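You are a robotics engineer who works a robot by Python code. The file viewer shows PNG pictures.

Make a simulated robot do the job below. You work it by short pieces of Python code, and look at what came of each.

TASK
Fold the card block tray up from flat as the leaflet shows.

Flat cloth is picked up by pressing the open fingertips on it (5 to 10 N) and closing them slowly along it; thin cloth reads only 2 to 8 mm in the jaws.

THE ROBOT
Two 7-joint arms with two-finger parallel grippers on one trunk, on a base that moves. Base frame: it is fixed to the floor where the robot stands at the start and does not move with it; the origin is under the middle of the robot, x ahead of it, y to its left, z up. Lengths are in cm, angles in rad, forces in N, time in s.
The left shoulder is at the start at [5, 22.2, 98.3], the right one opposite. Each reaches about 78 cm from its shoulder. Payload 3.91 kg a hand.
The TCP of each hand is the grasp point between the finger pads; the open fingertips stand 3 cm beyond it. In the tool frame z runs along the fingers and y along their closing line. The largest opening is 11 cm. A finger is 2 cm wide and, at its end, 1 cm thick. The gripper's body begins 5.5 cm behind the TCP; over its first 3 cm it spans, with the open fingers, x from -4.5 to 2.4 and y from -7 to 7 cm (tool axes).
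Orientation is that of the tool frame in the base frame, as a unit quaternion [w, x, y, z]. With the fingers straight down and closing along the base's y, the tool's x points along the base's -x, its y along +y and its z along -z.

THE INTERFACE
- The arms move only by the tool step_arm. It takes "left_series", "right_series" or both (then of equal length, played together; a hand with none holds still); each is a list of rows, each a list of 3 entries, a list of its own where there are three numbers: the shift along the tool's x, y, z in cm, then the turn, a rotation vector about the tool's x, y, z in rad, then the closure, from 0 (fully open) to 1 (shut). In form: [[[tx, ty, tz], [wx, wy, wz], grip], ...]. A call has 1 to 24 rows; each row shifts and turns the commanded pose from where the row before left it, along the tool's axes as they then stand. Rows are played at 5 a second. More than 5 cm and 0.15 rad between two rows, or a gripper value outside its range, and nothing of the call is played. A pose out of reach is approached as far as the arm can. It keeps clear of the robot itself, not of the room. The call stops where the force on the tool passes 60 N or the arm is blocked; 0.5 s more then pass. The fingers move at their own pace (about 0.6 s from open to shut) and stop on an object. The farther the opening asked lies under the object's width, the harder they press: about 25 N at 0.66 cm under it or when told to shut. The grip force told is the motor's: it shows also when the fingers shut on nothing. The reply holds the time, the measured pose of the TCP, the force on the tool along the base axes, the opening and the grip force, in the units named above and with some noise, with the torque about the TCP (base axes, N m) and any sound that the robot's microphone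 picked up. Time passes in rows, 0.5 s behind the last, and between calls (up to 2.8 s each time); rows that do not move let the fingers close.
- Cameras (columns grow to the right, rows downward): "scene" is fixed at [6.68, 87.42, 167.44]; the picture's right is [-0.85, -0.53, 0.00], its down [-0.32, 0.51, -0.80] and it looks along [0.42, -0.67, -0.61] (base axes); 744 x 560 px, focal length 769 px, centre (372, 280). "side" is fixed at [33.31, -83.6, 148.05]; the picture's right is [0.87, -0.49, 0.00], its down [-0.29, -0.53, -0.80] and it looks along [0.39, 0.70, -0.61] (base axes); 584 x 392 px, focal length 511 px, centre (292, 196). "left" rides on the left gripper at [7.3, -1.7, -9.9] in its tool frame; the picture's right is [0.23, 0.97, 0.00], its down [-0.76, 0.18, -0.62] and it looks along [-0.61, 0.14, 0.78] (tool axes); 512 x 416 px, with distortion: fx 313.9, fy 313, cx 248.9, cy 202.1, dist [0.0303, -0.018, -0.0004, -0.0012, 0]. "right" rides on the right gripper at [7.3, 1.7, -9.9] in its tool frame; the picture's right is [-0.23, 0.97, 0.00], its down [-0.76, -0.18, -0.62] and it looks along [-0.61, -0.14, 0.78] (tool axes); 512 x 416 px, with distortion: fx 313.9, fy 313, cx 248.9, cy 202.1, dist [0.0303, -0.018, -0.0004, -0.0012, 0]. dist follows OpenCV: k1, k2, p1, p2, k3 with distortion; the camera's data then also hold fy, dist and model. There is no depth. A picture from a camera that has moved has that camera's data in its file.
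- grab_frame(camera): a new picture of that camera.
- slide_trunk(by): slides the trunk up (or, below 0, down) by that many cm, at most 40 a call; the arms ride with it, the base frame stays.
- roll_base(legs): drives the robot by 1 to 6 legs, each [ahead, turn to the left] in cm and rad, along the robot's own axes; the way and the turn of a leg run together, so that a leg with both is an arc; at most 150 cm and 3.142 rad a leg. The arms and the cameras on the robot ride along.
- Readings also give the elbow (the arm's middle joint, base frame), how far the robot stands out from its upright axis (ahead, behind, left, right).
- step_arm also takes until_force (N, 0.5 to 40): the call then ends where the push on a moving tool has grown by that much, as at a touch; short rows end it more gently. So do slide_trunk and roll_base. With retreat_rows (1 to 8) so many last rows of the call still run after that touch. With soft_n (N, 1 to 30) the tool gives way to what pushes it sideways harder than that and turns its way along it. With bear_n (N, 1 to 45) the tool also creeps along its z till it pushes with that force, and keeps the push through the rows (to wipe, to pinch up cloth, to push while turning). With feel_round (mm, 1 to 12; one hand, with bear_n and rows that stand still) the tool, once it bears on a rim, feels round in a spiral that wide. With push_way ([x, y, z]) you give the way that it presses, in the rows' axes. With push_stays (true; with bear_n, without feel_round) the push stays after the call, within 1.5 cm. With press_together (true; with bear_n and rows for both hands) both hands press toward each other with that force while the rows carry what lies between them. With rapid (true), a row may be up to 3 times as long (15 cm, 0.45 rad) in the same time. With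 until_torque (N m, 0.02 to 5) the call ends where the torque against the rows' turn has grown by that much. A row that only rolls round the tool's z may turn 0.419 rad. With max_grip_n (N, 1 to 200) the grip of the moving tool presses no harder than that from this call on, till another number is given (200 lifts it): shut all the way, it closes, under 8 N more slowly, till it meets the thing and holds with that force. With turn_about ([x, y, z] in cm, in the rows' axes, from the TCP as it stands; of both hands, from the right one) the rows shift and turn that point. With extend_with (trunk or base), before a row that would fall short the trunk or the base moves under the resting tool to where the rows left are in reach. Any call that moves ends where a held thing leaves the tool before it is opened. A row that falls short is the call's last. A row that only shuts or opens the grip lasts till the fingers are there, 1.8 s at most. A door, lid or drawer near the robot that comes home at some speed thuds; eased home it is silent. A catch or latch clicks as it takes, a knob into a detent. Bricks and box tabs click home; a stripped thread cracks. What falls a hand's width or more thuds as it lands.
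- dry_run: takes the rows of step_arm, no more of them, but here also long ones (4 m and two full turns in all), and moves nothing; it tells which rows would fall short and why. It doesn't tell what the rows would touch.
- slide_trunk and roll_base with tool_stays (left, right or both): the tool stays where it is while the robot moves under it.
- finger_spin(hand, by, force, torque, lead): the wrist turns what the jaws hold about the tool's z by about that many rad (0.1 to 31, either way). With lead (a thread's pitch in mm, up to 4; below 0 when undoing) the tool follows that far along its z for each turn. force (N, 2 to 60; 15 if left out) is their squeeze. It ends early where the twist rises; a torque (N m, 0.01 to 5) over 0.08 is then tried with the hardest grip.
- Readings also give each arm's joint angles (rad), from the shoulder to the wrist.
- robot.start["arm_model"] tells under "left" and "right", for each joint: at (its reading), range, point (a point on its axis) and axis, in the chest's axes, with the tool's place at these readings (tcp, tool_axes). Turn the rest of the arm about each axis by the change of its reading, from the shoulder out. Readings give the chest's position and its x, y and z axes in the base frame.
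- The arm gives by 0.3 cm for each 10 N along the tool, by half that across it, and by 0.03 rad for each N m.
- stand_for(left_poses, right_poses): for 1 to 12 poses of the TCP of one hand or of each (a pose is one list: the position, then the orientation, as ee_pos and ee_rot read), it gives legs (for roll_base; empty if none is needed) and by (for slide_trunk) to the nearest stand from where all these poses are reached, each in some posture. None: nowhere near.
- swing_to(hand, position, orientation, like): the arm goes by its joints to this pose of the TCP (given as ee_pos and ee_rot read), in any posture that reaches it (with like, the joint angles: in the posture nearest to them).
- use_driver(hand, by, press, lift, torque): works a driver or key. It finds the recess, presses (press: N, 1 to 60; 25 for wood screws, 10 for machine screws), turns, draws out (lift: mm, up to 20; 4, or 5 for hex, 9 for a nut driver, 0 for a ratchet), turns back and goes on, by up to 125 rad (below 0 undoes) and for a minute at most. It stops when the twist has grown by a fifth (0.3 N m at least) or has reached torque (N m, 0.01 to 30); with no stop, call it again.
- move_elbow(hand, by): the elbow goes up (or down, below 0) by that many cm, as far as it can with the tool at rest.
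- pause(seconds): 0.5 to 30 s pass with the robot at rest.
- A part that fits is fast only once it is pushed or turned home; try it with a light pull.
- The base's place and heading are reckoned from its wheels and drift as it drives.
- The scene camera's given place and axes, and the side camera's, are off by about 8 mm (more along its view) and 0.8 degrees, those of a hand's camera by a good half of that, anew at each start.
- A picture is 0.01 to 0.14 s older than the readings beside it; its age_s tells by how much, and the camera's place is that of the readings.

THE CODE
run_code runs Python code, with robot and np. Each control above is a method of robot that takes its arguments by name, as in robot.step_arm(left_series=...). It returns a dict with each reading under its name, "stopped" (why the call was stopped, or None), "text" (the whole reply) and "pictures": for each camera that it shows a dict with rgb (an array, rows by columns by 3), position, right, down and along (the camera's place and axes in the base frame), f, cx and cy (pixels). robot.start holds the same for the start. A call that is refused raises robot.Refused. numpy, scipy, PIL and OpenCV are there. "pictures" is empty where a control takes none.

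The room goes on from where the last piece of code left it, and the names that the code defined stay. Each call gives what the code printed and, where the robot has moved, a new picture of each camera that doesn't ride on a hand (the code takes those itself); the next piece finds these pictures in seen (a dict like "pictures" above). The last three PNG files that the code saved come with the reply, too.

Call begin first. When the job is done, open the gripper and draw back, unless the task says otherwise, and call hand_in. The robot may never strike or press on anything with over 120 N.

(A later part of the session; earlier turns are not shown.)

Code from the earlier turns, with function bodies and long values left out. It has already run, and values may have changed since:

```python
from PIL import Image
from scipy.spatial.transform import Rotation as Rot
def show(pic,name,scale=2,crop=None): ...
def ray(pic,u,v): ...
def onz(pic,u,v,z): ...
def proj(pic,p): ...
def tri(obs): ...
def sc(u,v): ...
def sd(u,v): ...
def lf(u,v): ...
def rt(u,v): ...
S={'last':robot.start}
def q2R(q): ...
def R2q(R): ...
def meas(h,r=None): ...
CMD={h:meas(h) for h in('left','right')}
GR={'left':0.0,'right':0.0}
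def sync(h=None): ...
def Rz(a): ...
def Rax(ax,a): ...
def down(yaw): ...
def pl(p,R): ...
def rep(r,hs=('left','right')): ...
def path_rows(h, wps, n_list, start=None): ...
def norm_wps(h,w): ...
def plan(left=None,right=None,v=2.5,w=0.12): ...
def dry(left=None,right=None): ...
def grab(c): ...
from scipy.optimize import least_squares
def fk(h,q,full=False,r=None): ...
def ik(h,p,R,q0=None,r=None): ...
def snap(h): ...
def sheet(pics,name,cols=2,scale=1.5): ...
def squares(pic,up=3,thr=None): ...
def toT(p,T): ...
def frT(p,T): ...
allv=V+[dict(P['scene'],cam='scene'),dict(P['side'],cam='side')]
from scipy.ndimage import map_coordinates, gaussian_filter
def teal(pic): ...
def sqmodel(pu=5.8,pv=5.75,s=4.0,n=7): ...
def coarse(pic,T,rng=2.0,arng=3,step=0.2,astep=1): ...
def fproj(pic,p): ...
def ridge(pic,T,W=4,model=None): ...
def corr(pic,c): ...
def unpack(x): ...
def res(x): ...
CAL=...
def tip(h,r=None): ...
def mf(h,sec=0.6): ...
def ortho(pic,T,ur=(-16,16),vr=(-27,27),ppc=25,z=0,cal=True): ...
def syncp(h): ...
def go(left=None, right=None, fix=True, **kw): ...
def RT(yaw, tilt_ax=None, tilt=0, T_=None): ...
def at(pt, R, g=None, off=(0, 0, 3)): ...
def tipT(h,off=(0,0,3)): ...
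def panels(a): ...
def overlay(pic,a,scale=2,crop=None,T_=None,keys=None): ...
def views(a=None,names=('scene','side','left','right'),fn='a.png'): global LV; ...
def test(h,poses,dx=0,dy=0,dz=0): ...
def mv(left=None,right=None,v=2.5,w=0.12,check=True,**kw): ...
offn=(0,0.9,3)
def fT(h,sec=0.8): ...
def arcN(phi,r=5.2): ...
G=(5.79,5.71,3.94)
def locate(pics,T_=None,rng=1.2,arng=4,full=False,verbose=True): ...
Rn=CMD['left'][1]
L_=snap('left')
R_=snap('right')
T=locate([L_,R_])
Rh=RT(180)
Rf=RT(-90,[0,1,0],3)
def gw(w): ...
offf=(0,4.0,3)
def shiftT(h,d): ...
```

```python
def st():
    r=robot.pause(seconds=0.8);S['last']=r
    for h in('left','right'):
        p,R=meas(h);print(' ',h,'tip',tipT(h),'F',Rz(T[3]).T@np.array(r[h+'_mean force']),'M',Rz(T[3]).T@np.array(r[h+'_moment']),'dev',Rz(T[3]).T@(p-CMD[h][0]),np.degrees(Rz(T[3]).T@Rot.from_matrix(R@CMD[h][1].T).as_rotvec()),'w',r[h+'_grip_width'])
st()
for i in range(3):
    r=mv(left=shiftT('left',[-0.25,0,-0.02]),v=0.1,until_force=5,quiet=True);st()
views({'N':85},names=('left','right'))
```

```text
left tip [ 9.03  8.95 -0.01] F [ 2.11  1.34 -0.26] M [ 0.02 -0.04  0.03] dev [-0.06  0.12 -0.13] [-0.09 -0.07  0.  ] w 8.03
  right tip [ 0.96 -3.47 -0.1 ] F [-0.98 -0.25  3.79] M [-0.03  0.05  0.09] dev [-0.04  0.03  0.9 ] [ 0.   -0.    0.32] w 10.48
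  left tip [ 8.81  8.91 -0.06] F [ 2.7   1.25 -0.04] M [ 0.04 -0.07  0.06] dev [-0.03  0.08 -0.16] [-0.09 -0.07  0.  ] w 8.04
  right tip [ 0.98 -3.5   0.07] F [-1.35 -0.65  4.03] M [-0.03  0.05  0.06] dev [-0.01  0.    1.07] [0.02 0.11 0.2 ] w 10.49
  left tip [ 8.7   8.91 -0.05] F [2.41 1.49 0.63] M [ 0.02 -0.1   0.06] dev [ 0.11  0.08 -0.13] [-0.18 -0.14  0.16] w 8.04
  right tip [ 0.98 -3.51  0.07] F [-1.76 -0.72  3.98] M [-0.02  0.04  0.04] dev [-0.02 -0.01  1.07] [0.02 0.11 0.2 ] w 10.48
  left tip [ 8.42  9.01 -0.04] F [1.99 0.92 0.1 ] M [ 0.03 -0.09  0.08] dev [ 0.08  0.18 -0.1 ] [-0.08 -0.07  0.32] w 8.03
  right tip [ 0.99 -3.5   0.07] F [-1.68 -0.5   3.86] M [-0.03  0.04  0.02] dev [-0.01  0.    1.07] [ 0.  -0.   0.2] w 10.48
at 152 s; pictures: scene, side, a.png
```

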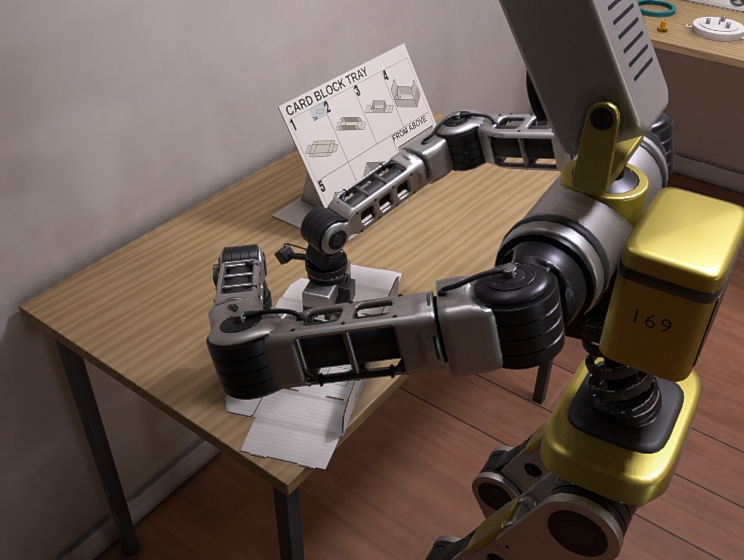

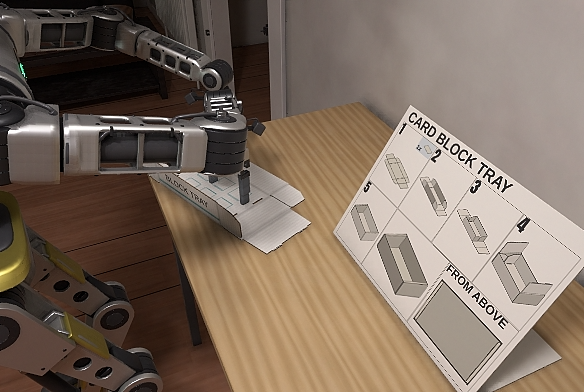

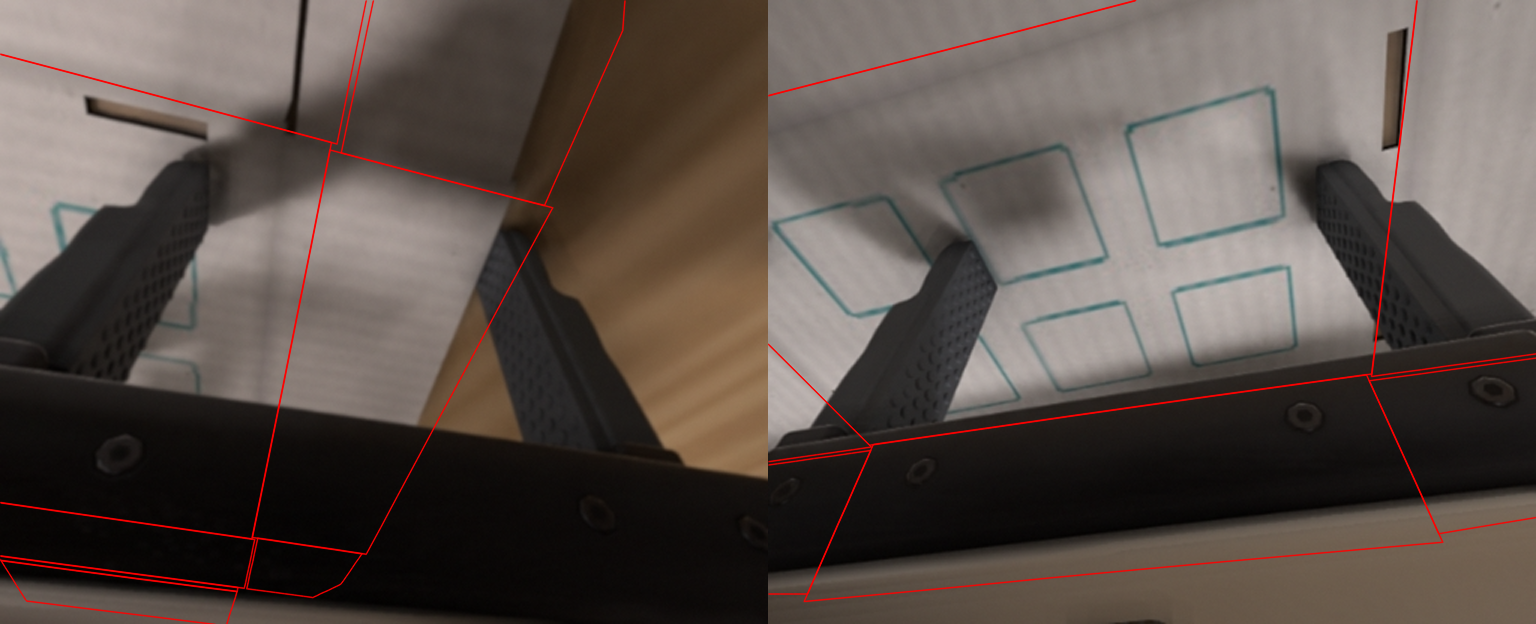

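```python
def hold(h,n,rows=8):
    r=robot.step_arm(**{h+'_series':[[[0,0,0],[0,0,0],GR[h]]]*rows},bear_n=n,push_stays=True);S['last']=r;sync(h);rep(r,[h])
sync('right');hold('right',22)
syncp('left')
T=locate([snap('left'),snap('right')],rng=1.5,arng=6)
st();print(tipT('left',offf))
Rf=RT(-90,[0,1,0],3)
p=tipT('left',offf)
mv(left=at((13.75,9,p[2]),Rf,off=offf),v=0.2,quiet=True);st()
mv(left=shiftT('left',[-0.25,0,0]),v=0.1,quiet=True);st();print(tipT('left',offf))
views({'N':85},names=('left','right'))
```

```text
t 153.4 stop=None
  r p[65.62  6.11 81.32] F[-4.4 -3.1 21.9] M[-0.12  0.15  0.01] w10.48 gf0.1
  >> left_mean force: [2.72, 1.95, -0.34]
  >> right_mean force: [-4.05, -3.4, 19.9]
  >> right_still pressing with: 22
  >> right joints allow a turn about the tool's z of: [5.76, -0.873]
T [63.28  8.69 78.27 17.9 ] n [5, 111] rms 0.72
  left tip [ 9.45  8.83 -0.04] F [3.36 0.72 0.01] M [ 0.05 -0.09  0.06] dev [0. 0. 0.] [-0.02 -0.16  0.32] w 8.05
  right tip [ 1.44 -3.17  0.05] F [-4.99 -1.86 21.95] M [-0.09  0.14 -0.01] dev [0. 0. 0.] [0. 0. 0.] w 10.48
[13.44  8.68 -0.21]
  left tip [9.6  8.88 0.08] F [-0.08  0.07 -0.05] M [0. 0. 0.] dev [-0.14 -0.12  0.08] [-0.04  0.37  0.02] w 8.02
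  right tip [ 1.44 -3.17  0.05] F [-4.29 -1.42 21.27] M [-0.12  0.13  0.01] dev [0. 0. 0.] [0. 0. 0.] w 10.48
  !! dev left [-0.06 -0.07  0.3 ] 0.005
  left tip [9.4  8.96 0.28] F [ 1.77 -0.36  0.13] M [ 0.02 -0.11  0.01] dev [-0.09 -0.04  0.29] [-0.    0.12 -0.08] w 8.04
  right tip [ 1.44 -3.16  0.05] F [-4.34 -1.62 21.21] M [-0.08  0.1   0.03] dev [0.   0.01 0.  ] [0. 0. 0.] w 10.48
[13.4   8.95  0.07]
at 157 s; pictures: scene, side, a.png
```

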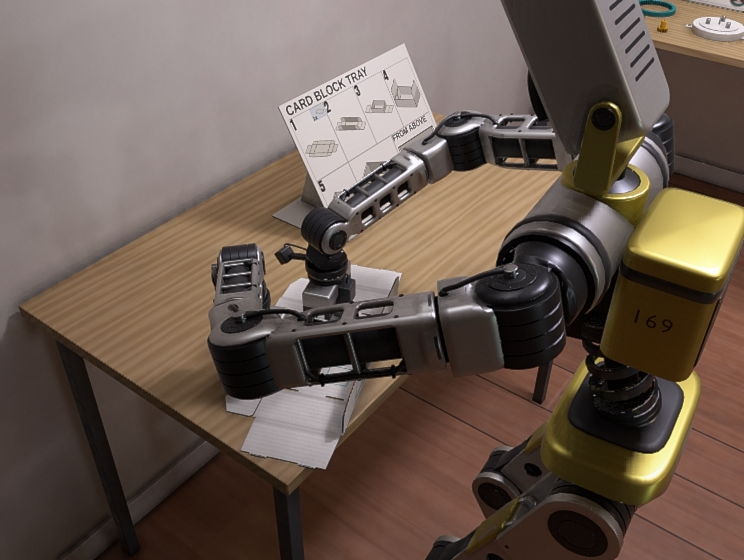

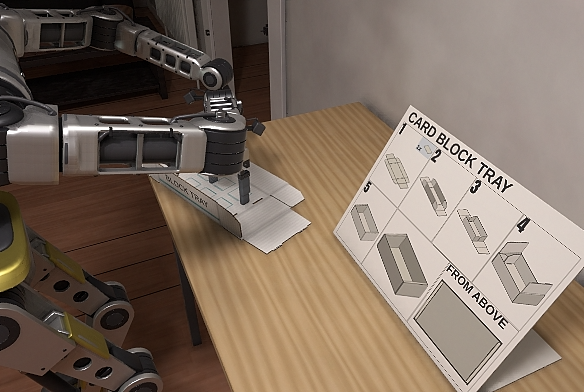

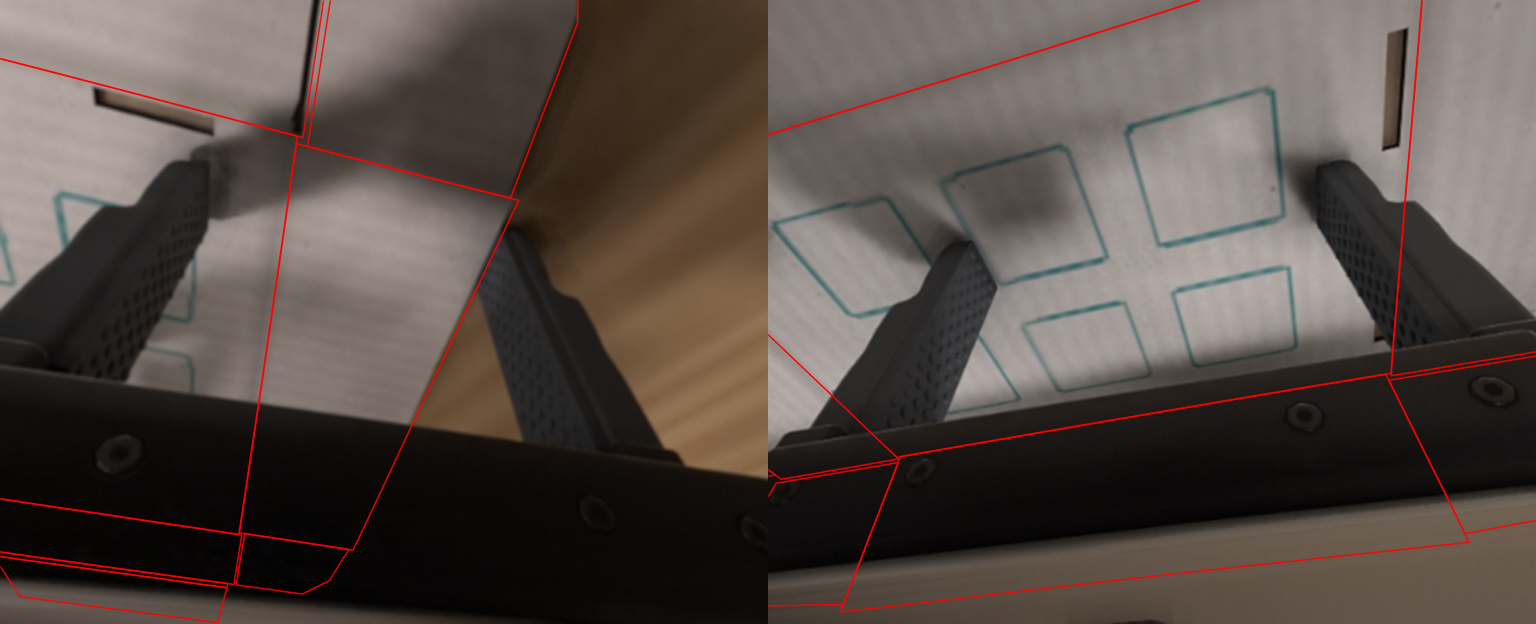

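```python
syncp('left');p0=tipT('left',offf);print(p0)
w=[at((13.45,9,-0.35),Rf,off=offf)]*1
RW=plan(left=w,v=0.25)['left'];rows=[x[0] for x in RW]+[[[0,0,0],[0,0,0],GR['left']]]*4
r=robot.step_arm(left_series=rows,bear_n=8,push_way=[0,-1,0]);S['last']=r;sync('left');rep(r);st();print(tipT('left',offf))
p0=tipT('left',offf)
def arcF(phi,r=6.3,dz=0,v=9): return (7.2+r*np.cos(np.radians(phi)),v,r*np.sin(np.radians(phi))+dz)
rr=p0[0]-7.2
w=[at(arcF(ph,rr,p0[2]),RT(-90,[0,1,0],3+ph*0.3),off=offf) for ph in np.linspace(3,36,12)]
r=mv(left=w,bear_n=8,push_way=[0,-1,0],hold=2);st();print(tipT('left',offf))
views({'N':85,'F':36})
```

```text
[13.4   8.95  0.07]
t 158.8 stop=None
  l p[69.53 20.23 81.23] F[7.9 1.9 3.5] M[ 0.13 -0.33 -0.04] w8.18 gf3.7
  r p[65.62  6.12 81.32] F[-3.8 -3.4 22.3] M[-0.14  0.06  0.01] w10.48 gf0.0
  >> left_mean force: [6.51, 1.33, 3.32]
  >> right_mean force: [-4.15, -2.89, 21.99]
  >> right_still pressing with: 22
  >> left joints allow a turn about the tool's z of: [2.618, -3.316]
  left tip [ 9.36  9.07 -0.04] F [ 7.55 -0.76  2.7 ] M [ 0.01 -0.34 -0.07] dev [-0.01  0.01  0.  ] [0. 0. 0.] w 8.18
  right tip [ 1.44 -3.16  0.05] F [-4.9  -1.75 21.63] M [-0.07  0.17  0.06] dev [0.   0.01 0.  ] [0. 0. 0.] w 10.48
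[13.36  9.05 -0.2 ]
t 162.8 stop=None
  l p[66.7  19.18 85.78] F[0.4 1.  0. ] M[ 0.01 -0.02  0.01] w8.00 gf0.1
  >> left_mean force: [-0.32, 0.07, 0.02]
  >> right_mean force: [-4.07, -2.78, 20.89]
  >> right_still pressing with: 22
  >> left joints allow a turn about the tool's z of: [2.443, -3.316]
  left tip [5.73 8.9  4.6 ] F [ 0.24  0.05 -0.07] M [ 0.01 -0.    0.03] dev [-0.01 -0.02  0.  ] [-0.07  0.09  0.01] w 8.0
  right tip [ 1.43 -3.16  0.05] F [-4.59 -1.43 21.38] M [-0.13  0.15  0.19] dev [-0.01  0.01  0.  ] [-0.   -0.    0.23] w 10.47
[9.6  8.93 3.61]
at 164 s; pictures: scene, side, a.png
```

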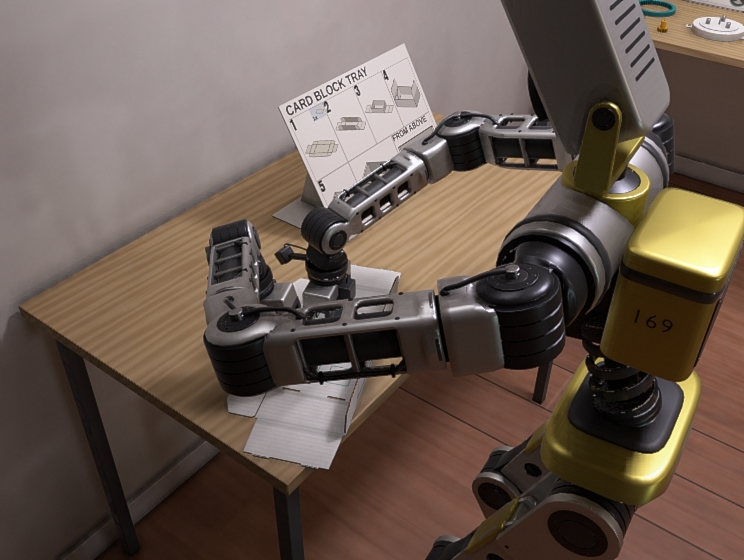

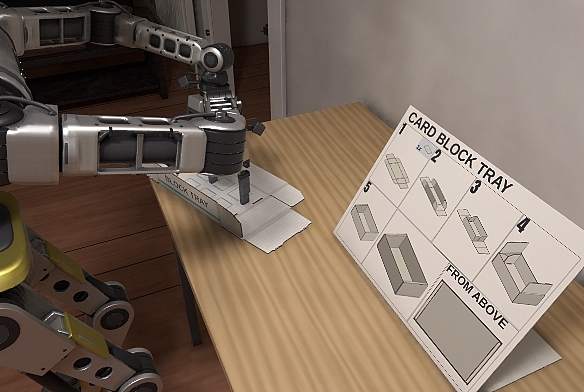

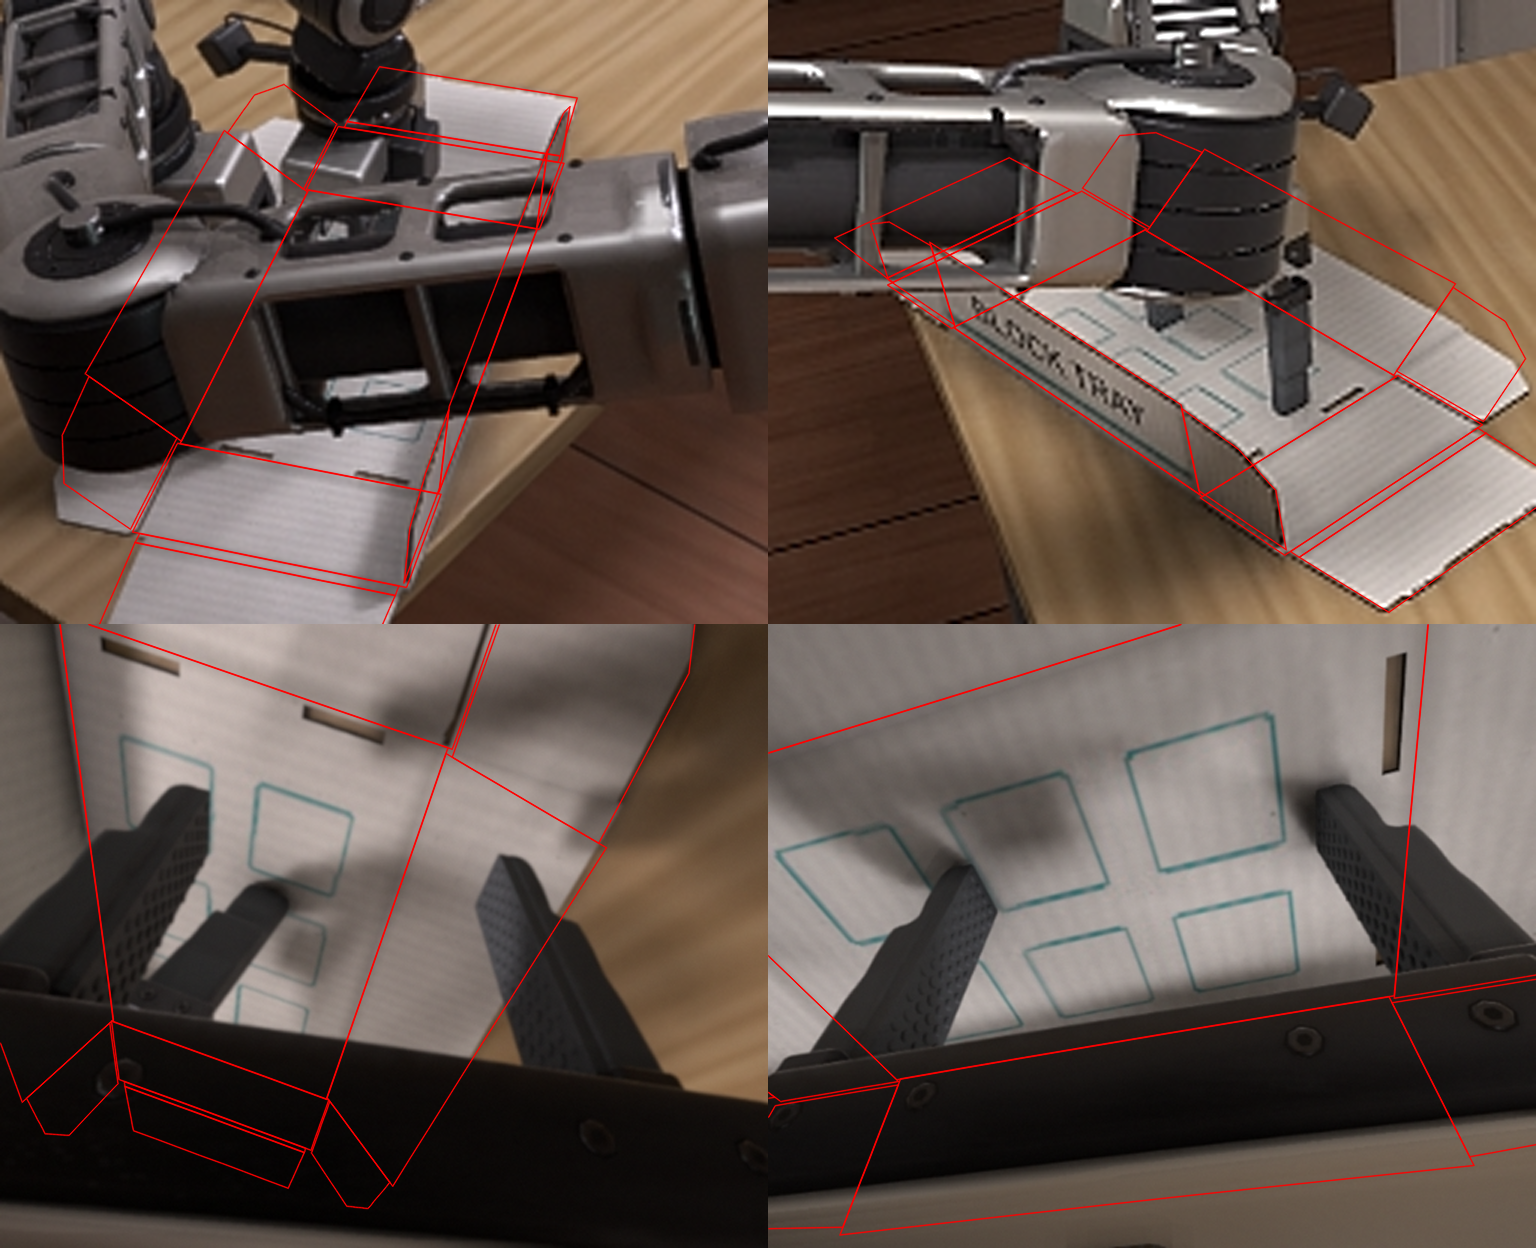

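```python
T=locate([LV['left'],LV['right']])
go(left=at((15,9,2.5),RT(-90,[0,1,0],8),off=offf))
views({'N':85,'F':0})
Image.fromarray(np.hstack([overlay(LV['side'],{'N':85,'F':a},8,(240,160,330,235)) for a in(0,8)])).save('b.png')
```

```text
T [63.05  8.71 78.27 18.55] n [75, 115] rms 0.92
at 165 s; pictures: scene, side, a.png, b.png
```

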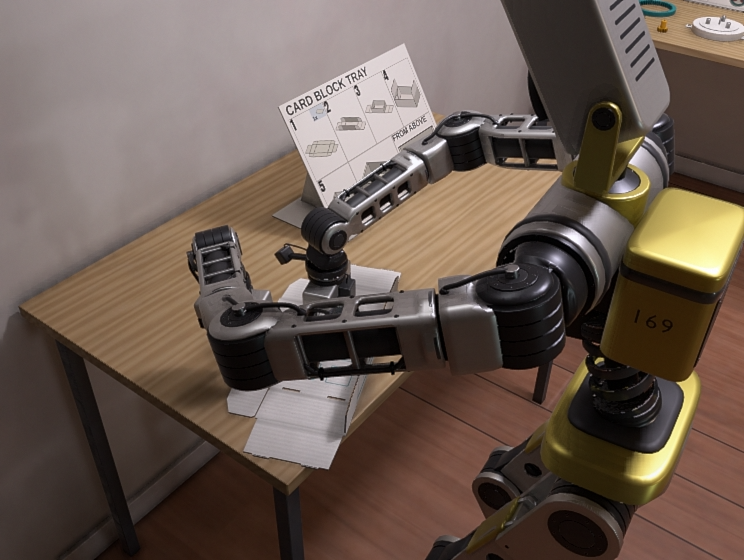

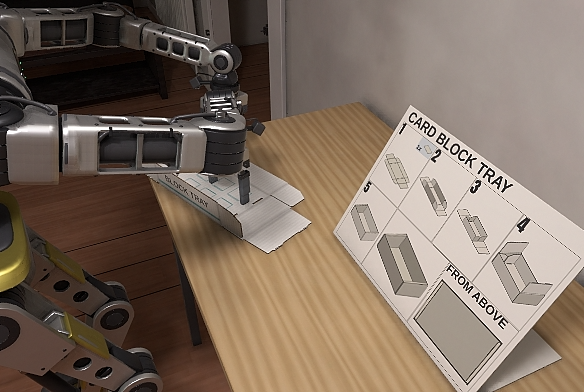

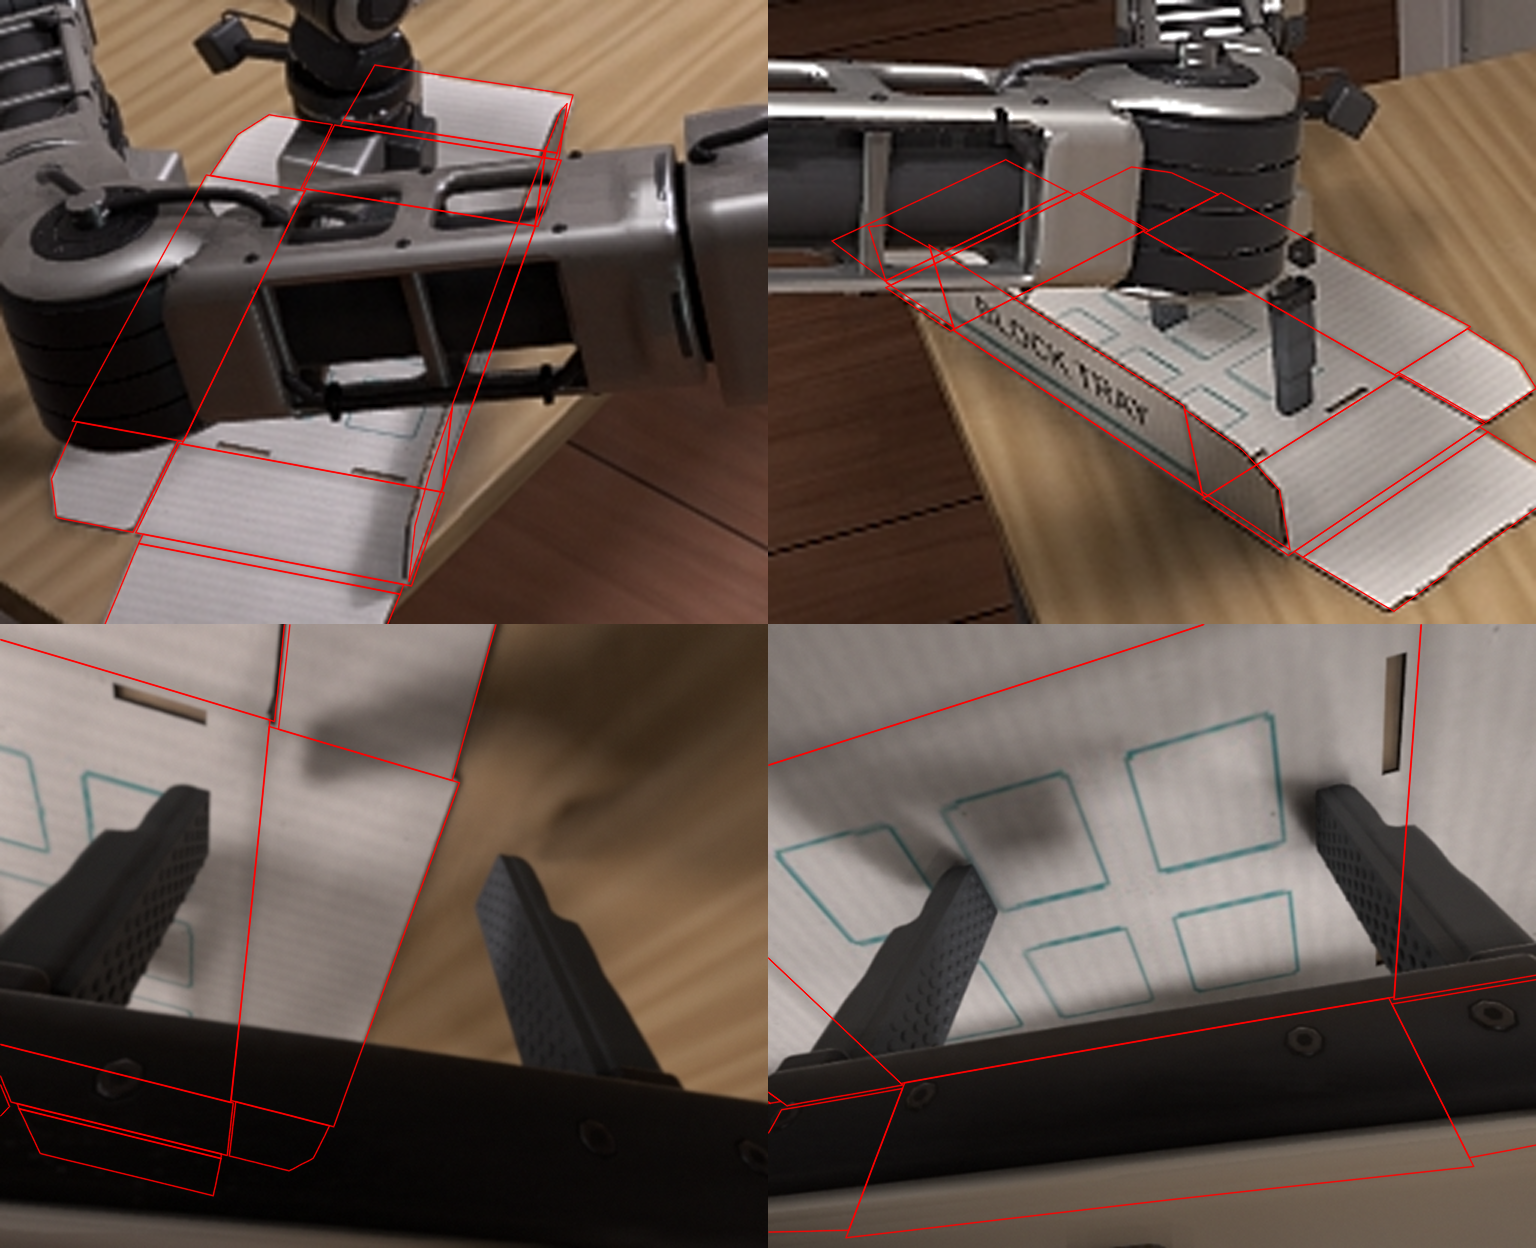

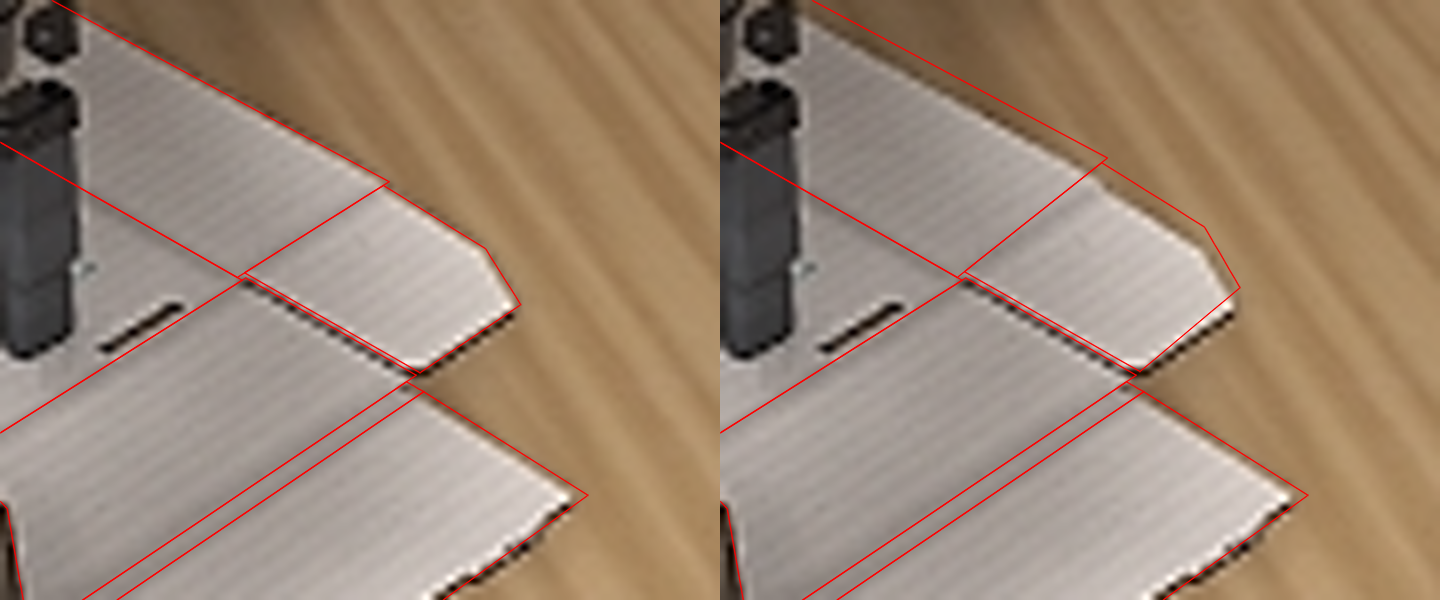

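```python
go(left=at((10,10,10),RT(-90),off=offf))
go(right=[shiftT('right',[0,0,11]),((56,-18,98),down(75))])
Rg=RT(-90,[0,-1,0],5)
go(left=at((-8.0,0,9),Rg,gw(4)),hold=2)
L_=snap('left');T=locate([L_])
Rg=RT(-90,[0,-1,0],5)
go(left=at((-7.3-1.5*np.tan(np.radians(5)),0,1.5),Rg),v=1.5)
st()
views({'N':85,'F':0})
```

```text
T [62.98  8.87 78.27 18.6 ] n [126] rms 0.38
  left tip [-7.36  0.1   1.54] F [-0.   -0.04  0.07] M [-0.01  0.01  0.01] dev [0.09 0.1  0.04] [-0.01  0.48  0.14] w 4.0
  right tip [-15.22 -23.32  16.64] F [ 0.11  0.11 -0.06] M [-0.02  0.02 -0.02] dev [-0.05 -0.07 -0.09] [-0.25 -0.33 -0.11] w 10.48
at 179 s; pictures: scene, side, a.png
```

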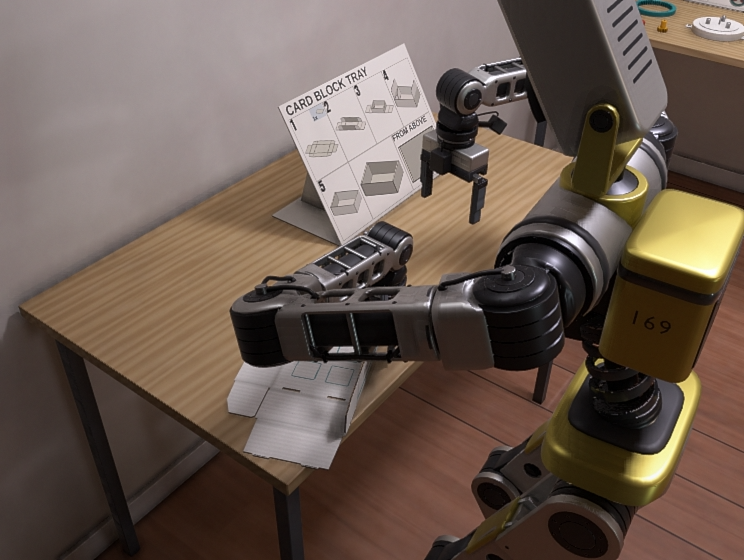

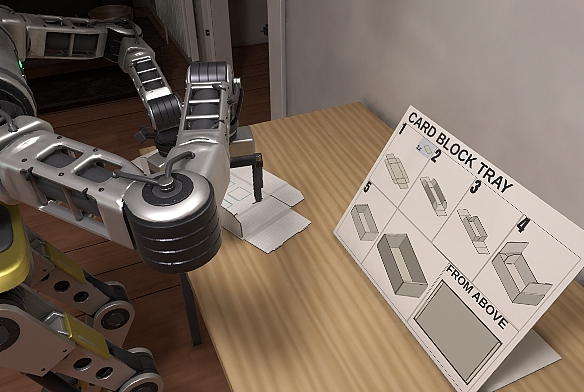

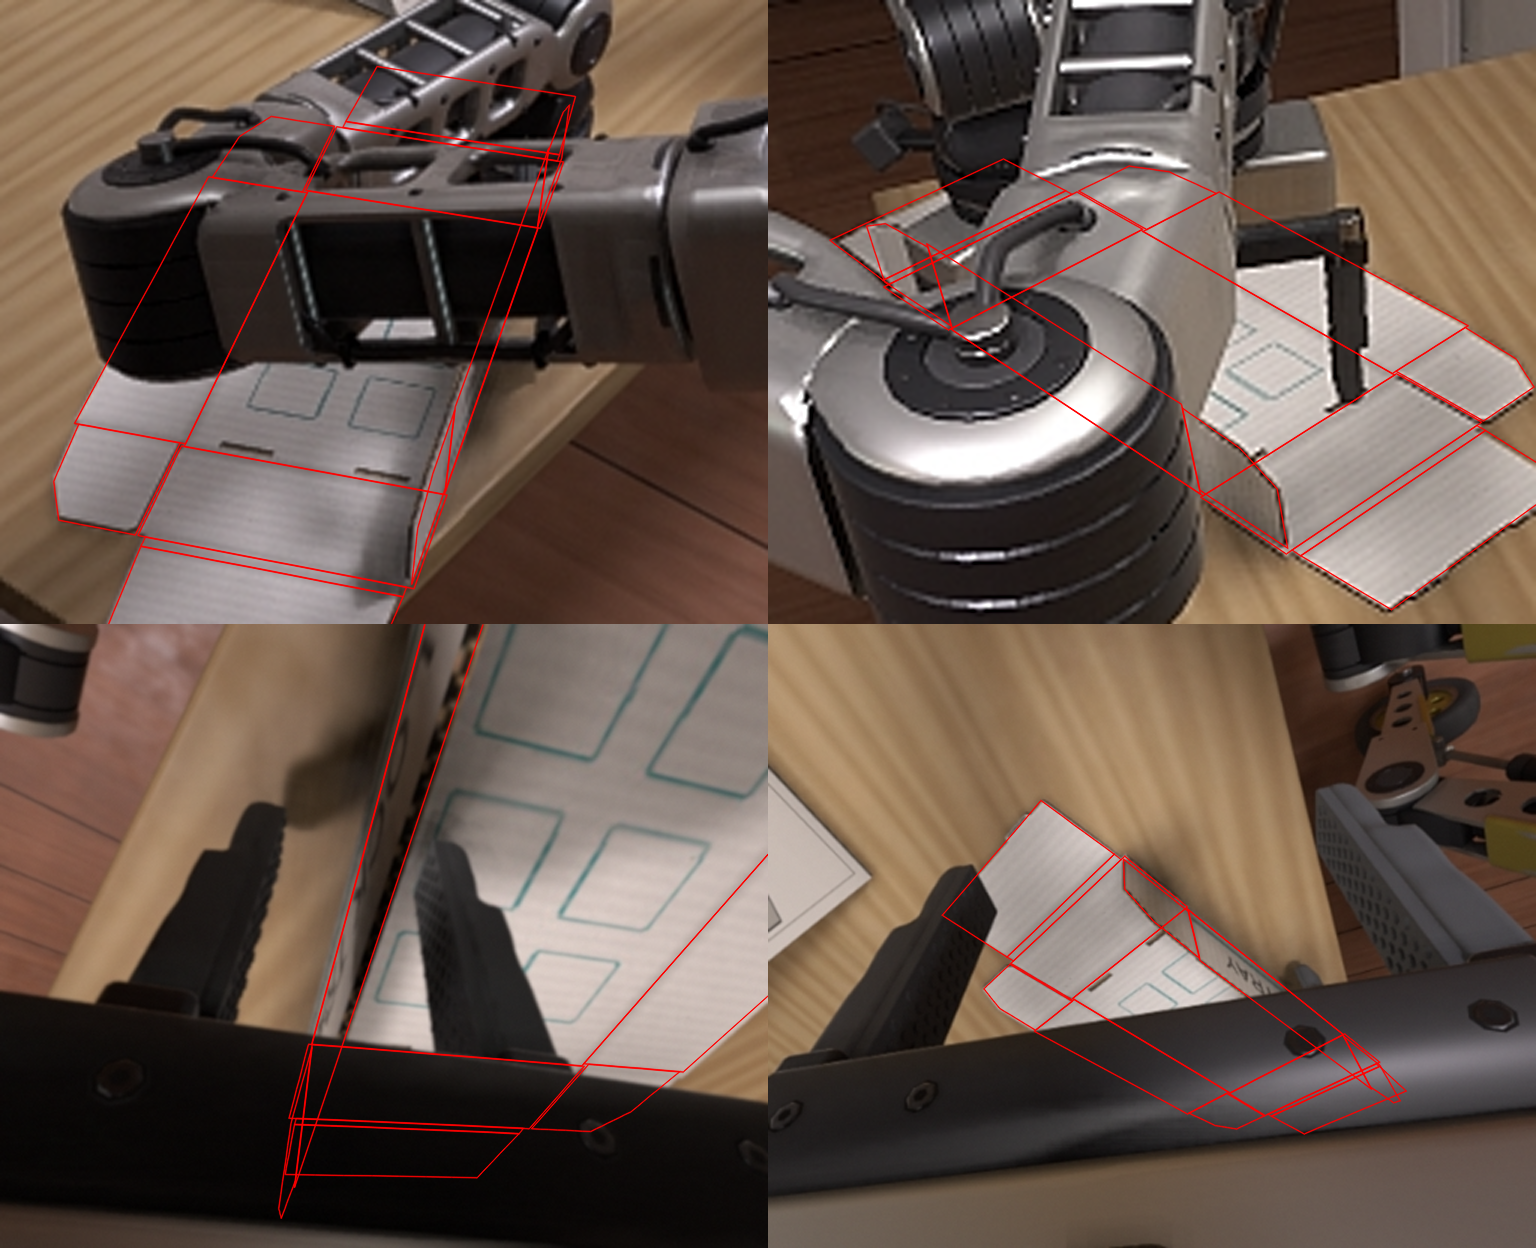

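```python
ps=corr(allv[8],CAL['scene']);ZT=78.07
for uv in [(20,308),(288,485),(611,170),(341,245),(430,387)]: print(uv,onz(ps,*uv,ZT))
pr=corr(LV['right'],CAL['right'])
for uv in [(1268,626),(1300,800),(1338,980)]: print(uv,onz(pr,(uv[0]-768)/1.5,(uv[1]-624)/1.5,ZT))
pr=corr(LV['left'],CAL['left'])
for uv in [(228,626),(62,985)]: print(uv,onz(pr,(uv[0])/1.5,(uv[1]-624)/1.5,ZT))
r=mv(left=(None,None,1.0),hold=4,max_grip_n=18)
go(left=shiftT('left',[0,0,5]),v=1.2)
st()
TL=T+[0,0,5,0];T_save=T.copy();T=TL
views({'N':85,'F':0});T=T_save
```

```text
(20, 308) [117.11  30.09  78.07]
(288, 485) [52.38 35.28 78.07]
(611, 170) [ 43.21 -78.41  78.07]
(341, 245) [ 79.41 -18.09  78.07]
(430, 387) [44.77  7.44 78.07]
(1268, 626) [ 48.07 -18.84  78.07]
(1300, 800) [49.32 -8.45 78.07]
(1338, 980) [51.17  9.72 78.07]
(228, 626) [50.33  9.43 78.07]
(62, 985) [49.49 -5.12 78.07]
t 181.2 stop=None
  l p[55.75  6.54 82.81] F[-0.4 -0.6 -0.3] M[ 0.    0.   -0.06] w0.24 gf16.5
  >> left_mean force: [-0.18, -0.06, -0.01]
  >> right_mean force: [0.18, 0.1, 0.0]
  >> left joints allow a turn about the tool's z of: [3.491, -3.142]
  left tip [-7.41  0.06  6.57] F [-0.2   0.03 -0.66] M [ 0.01  0.08 -0.02] dev [0.05 0.06 0.07] [-0.01  0.48  0.14] w 0.24
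  right tip [-15.22 -23.32  16.64] F [ 0.1   0.36 -0.03] M [-0.02 -0.02 -0.02] dev [-0.05 -0.07 -0.09] [-0.25 -0.33 -0.11] w 10.48
at 184 s; pictures: scene, side, a.png
```

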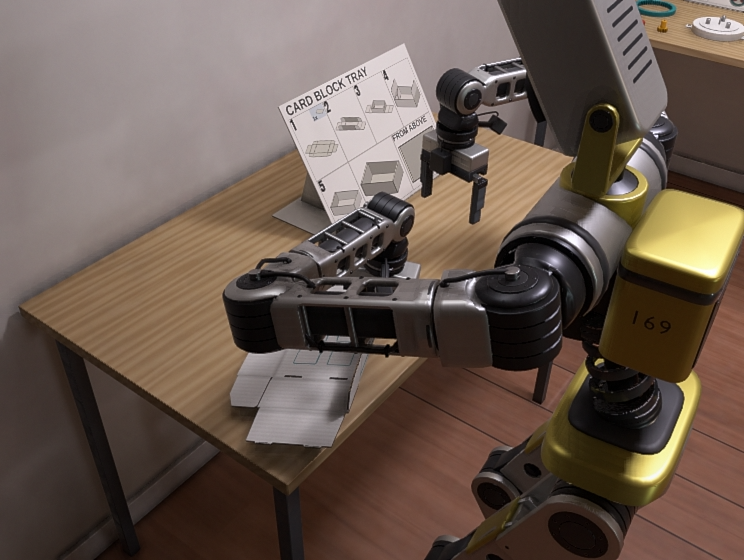

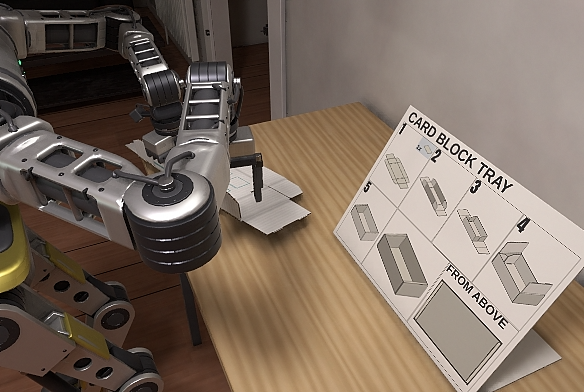

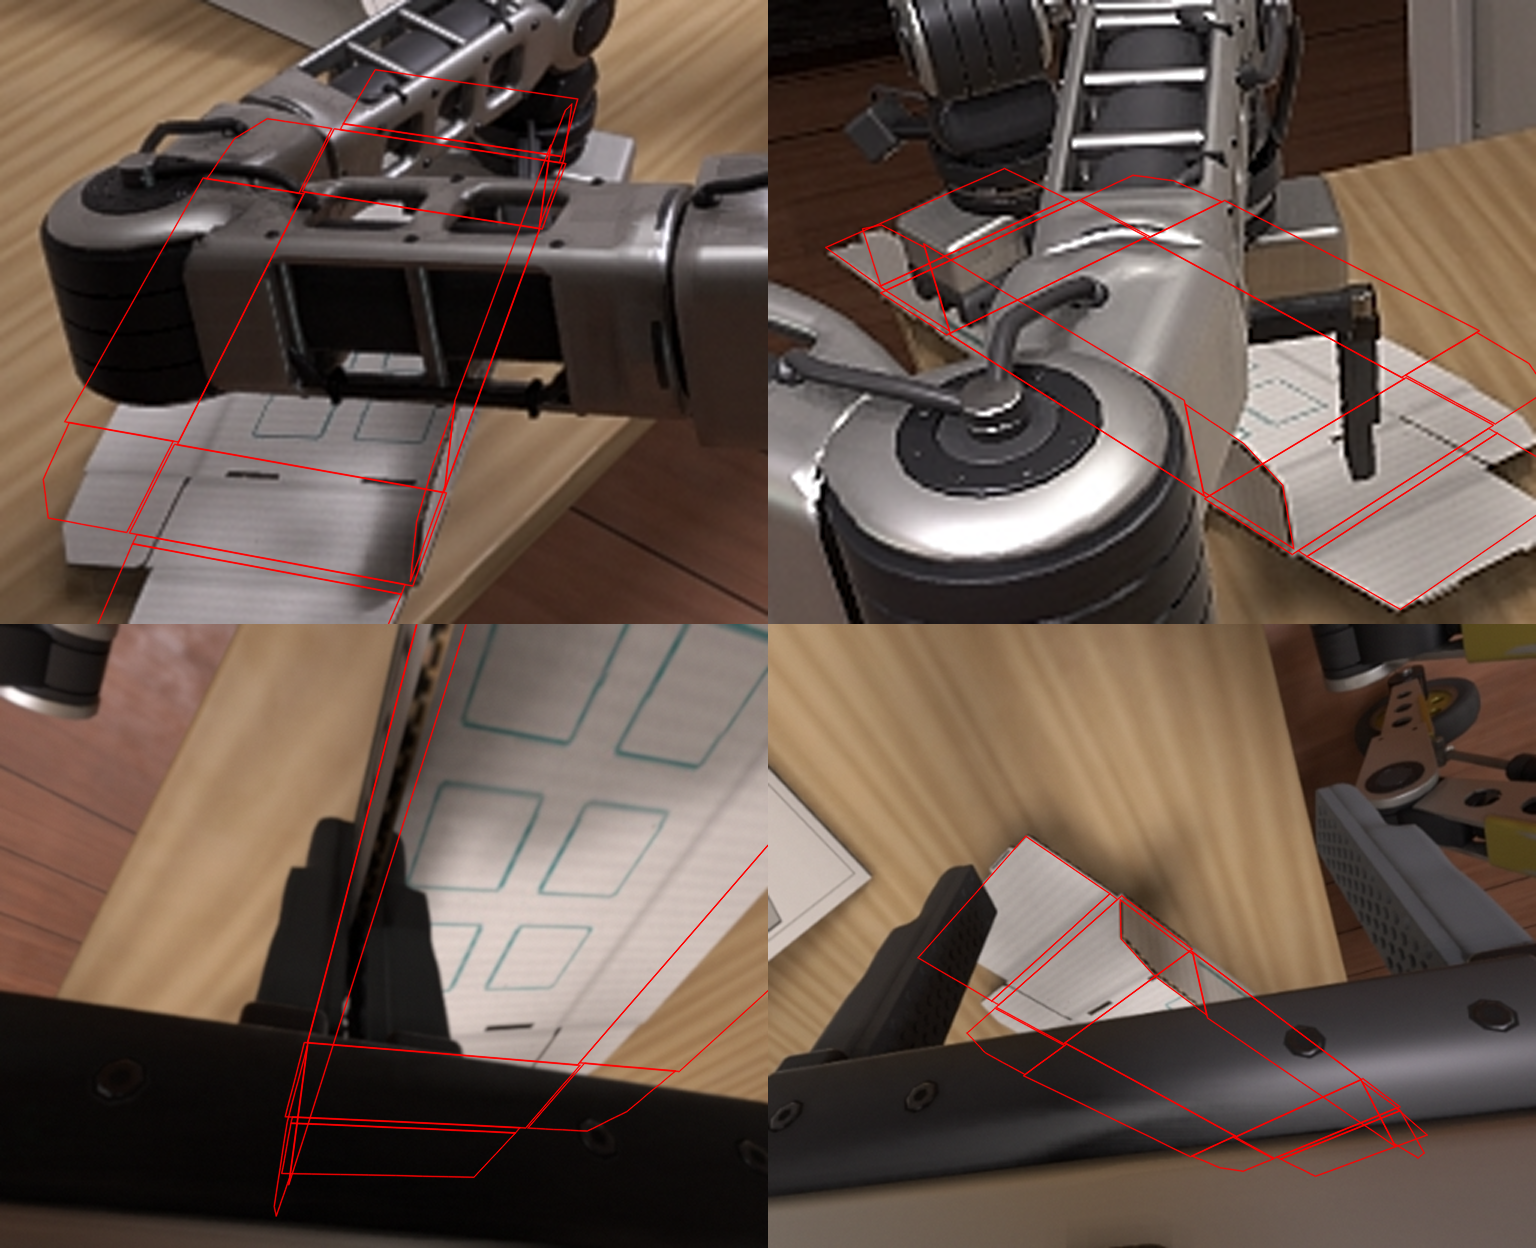

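```python
def atT(Tt,pt,Rloc,g=None,off=(0,0,3)):
    R=Rz(Tt[3])@Rloc
    return (frT(pt,Tt)-R@np.array(off,float),R,g)
def Rl(yaw,ax=None,t=0): return Rax(ax,t)@down(yaw) if t else down(yaw)
go(right=((52,-26,100),down(60)))
pg=np.array([-7.43,0,1.5]);Rlev=Rl(-90,[0,-1,0],15)
Ta=np.array([67,10,78.27+5.5,T[3]])
wps=[atT(T+[0,0,5.5,0],pg,Rlev),atT(Ta,pg,Rlev)]
for a in np.linspace(T[3],175.7,9)[1:]: wps.append(atT(np.r_[Ta[:3],a],pg,Rlev))
Tn=np.array([60.8,6,78.27,175.7])
wps.append(atT(Tn+[0,0,5.5,0],pg,Rlev))
dry(left=wps+[atT(Tn,pg,Rl(-90,[0,-1,0],5))])
go(left=wps,v=1.5,w=0.09)
st()
T=Tn+[0,0,5.5,-180]
views({'F':85,'N':0})
```

```text
every row is in reach
  left tip [ 3.96 -4.9   7.19] F [-0.09 -0.38 -0.42] M [-0.02 -0.06 -0.01] dev [0.13 0.02 0.18] [-0.22  0.56  0.02] w 0.24
  right tip [-21.43 -29.46  18.71] F [ 0.26 -0.26 -0.03] M [ 0.   -0.02  0.  ] dev [ 0.1   0.07 -0.02] [ 0.25 -0.07 -0.1 ] w 10.48
at 196 s; pictures: scene, side, a.png
```

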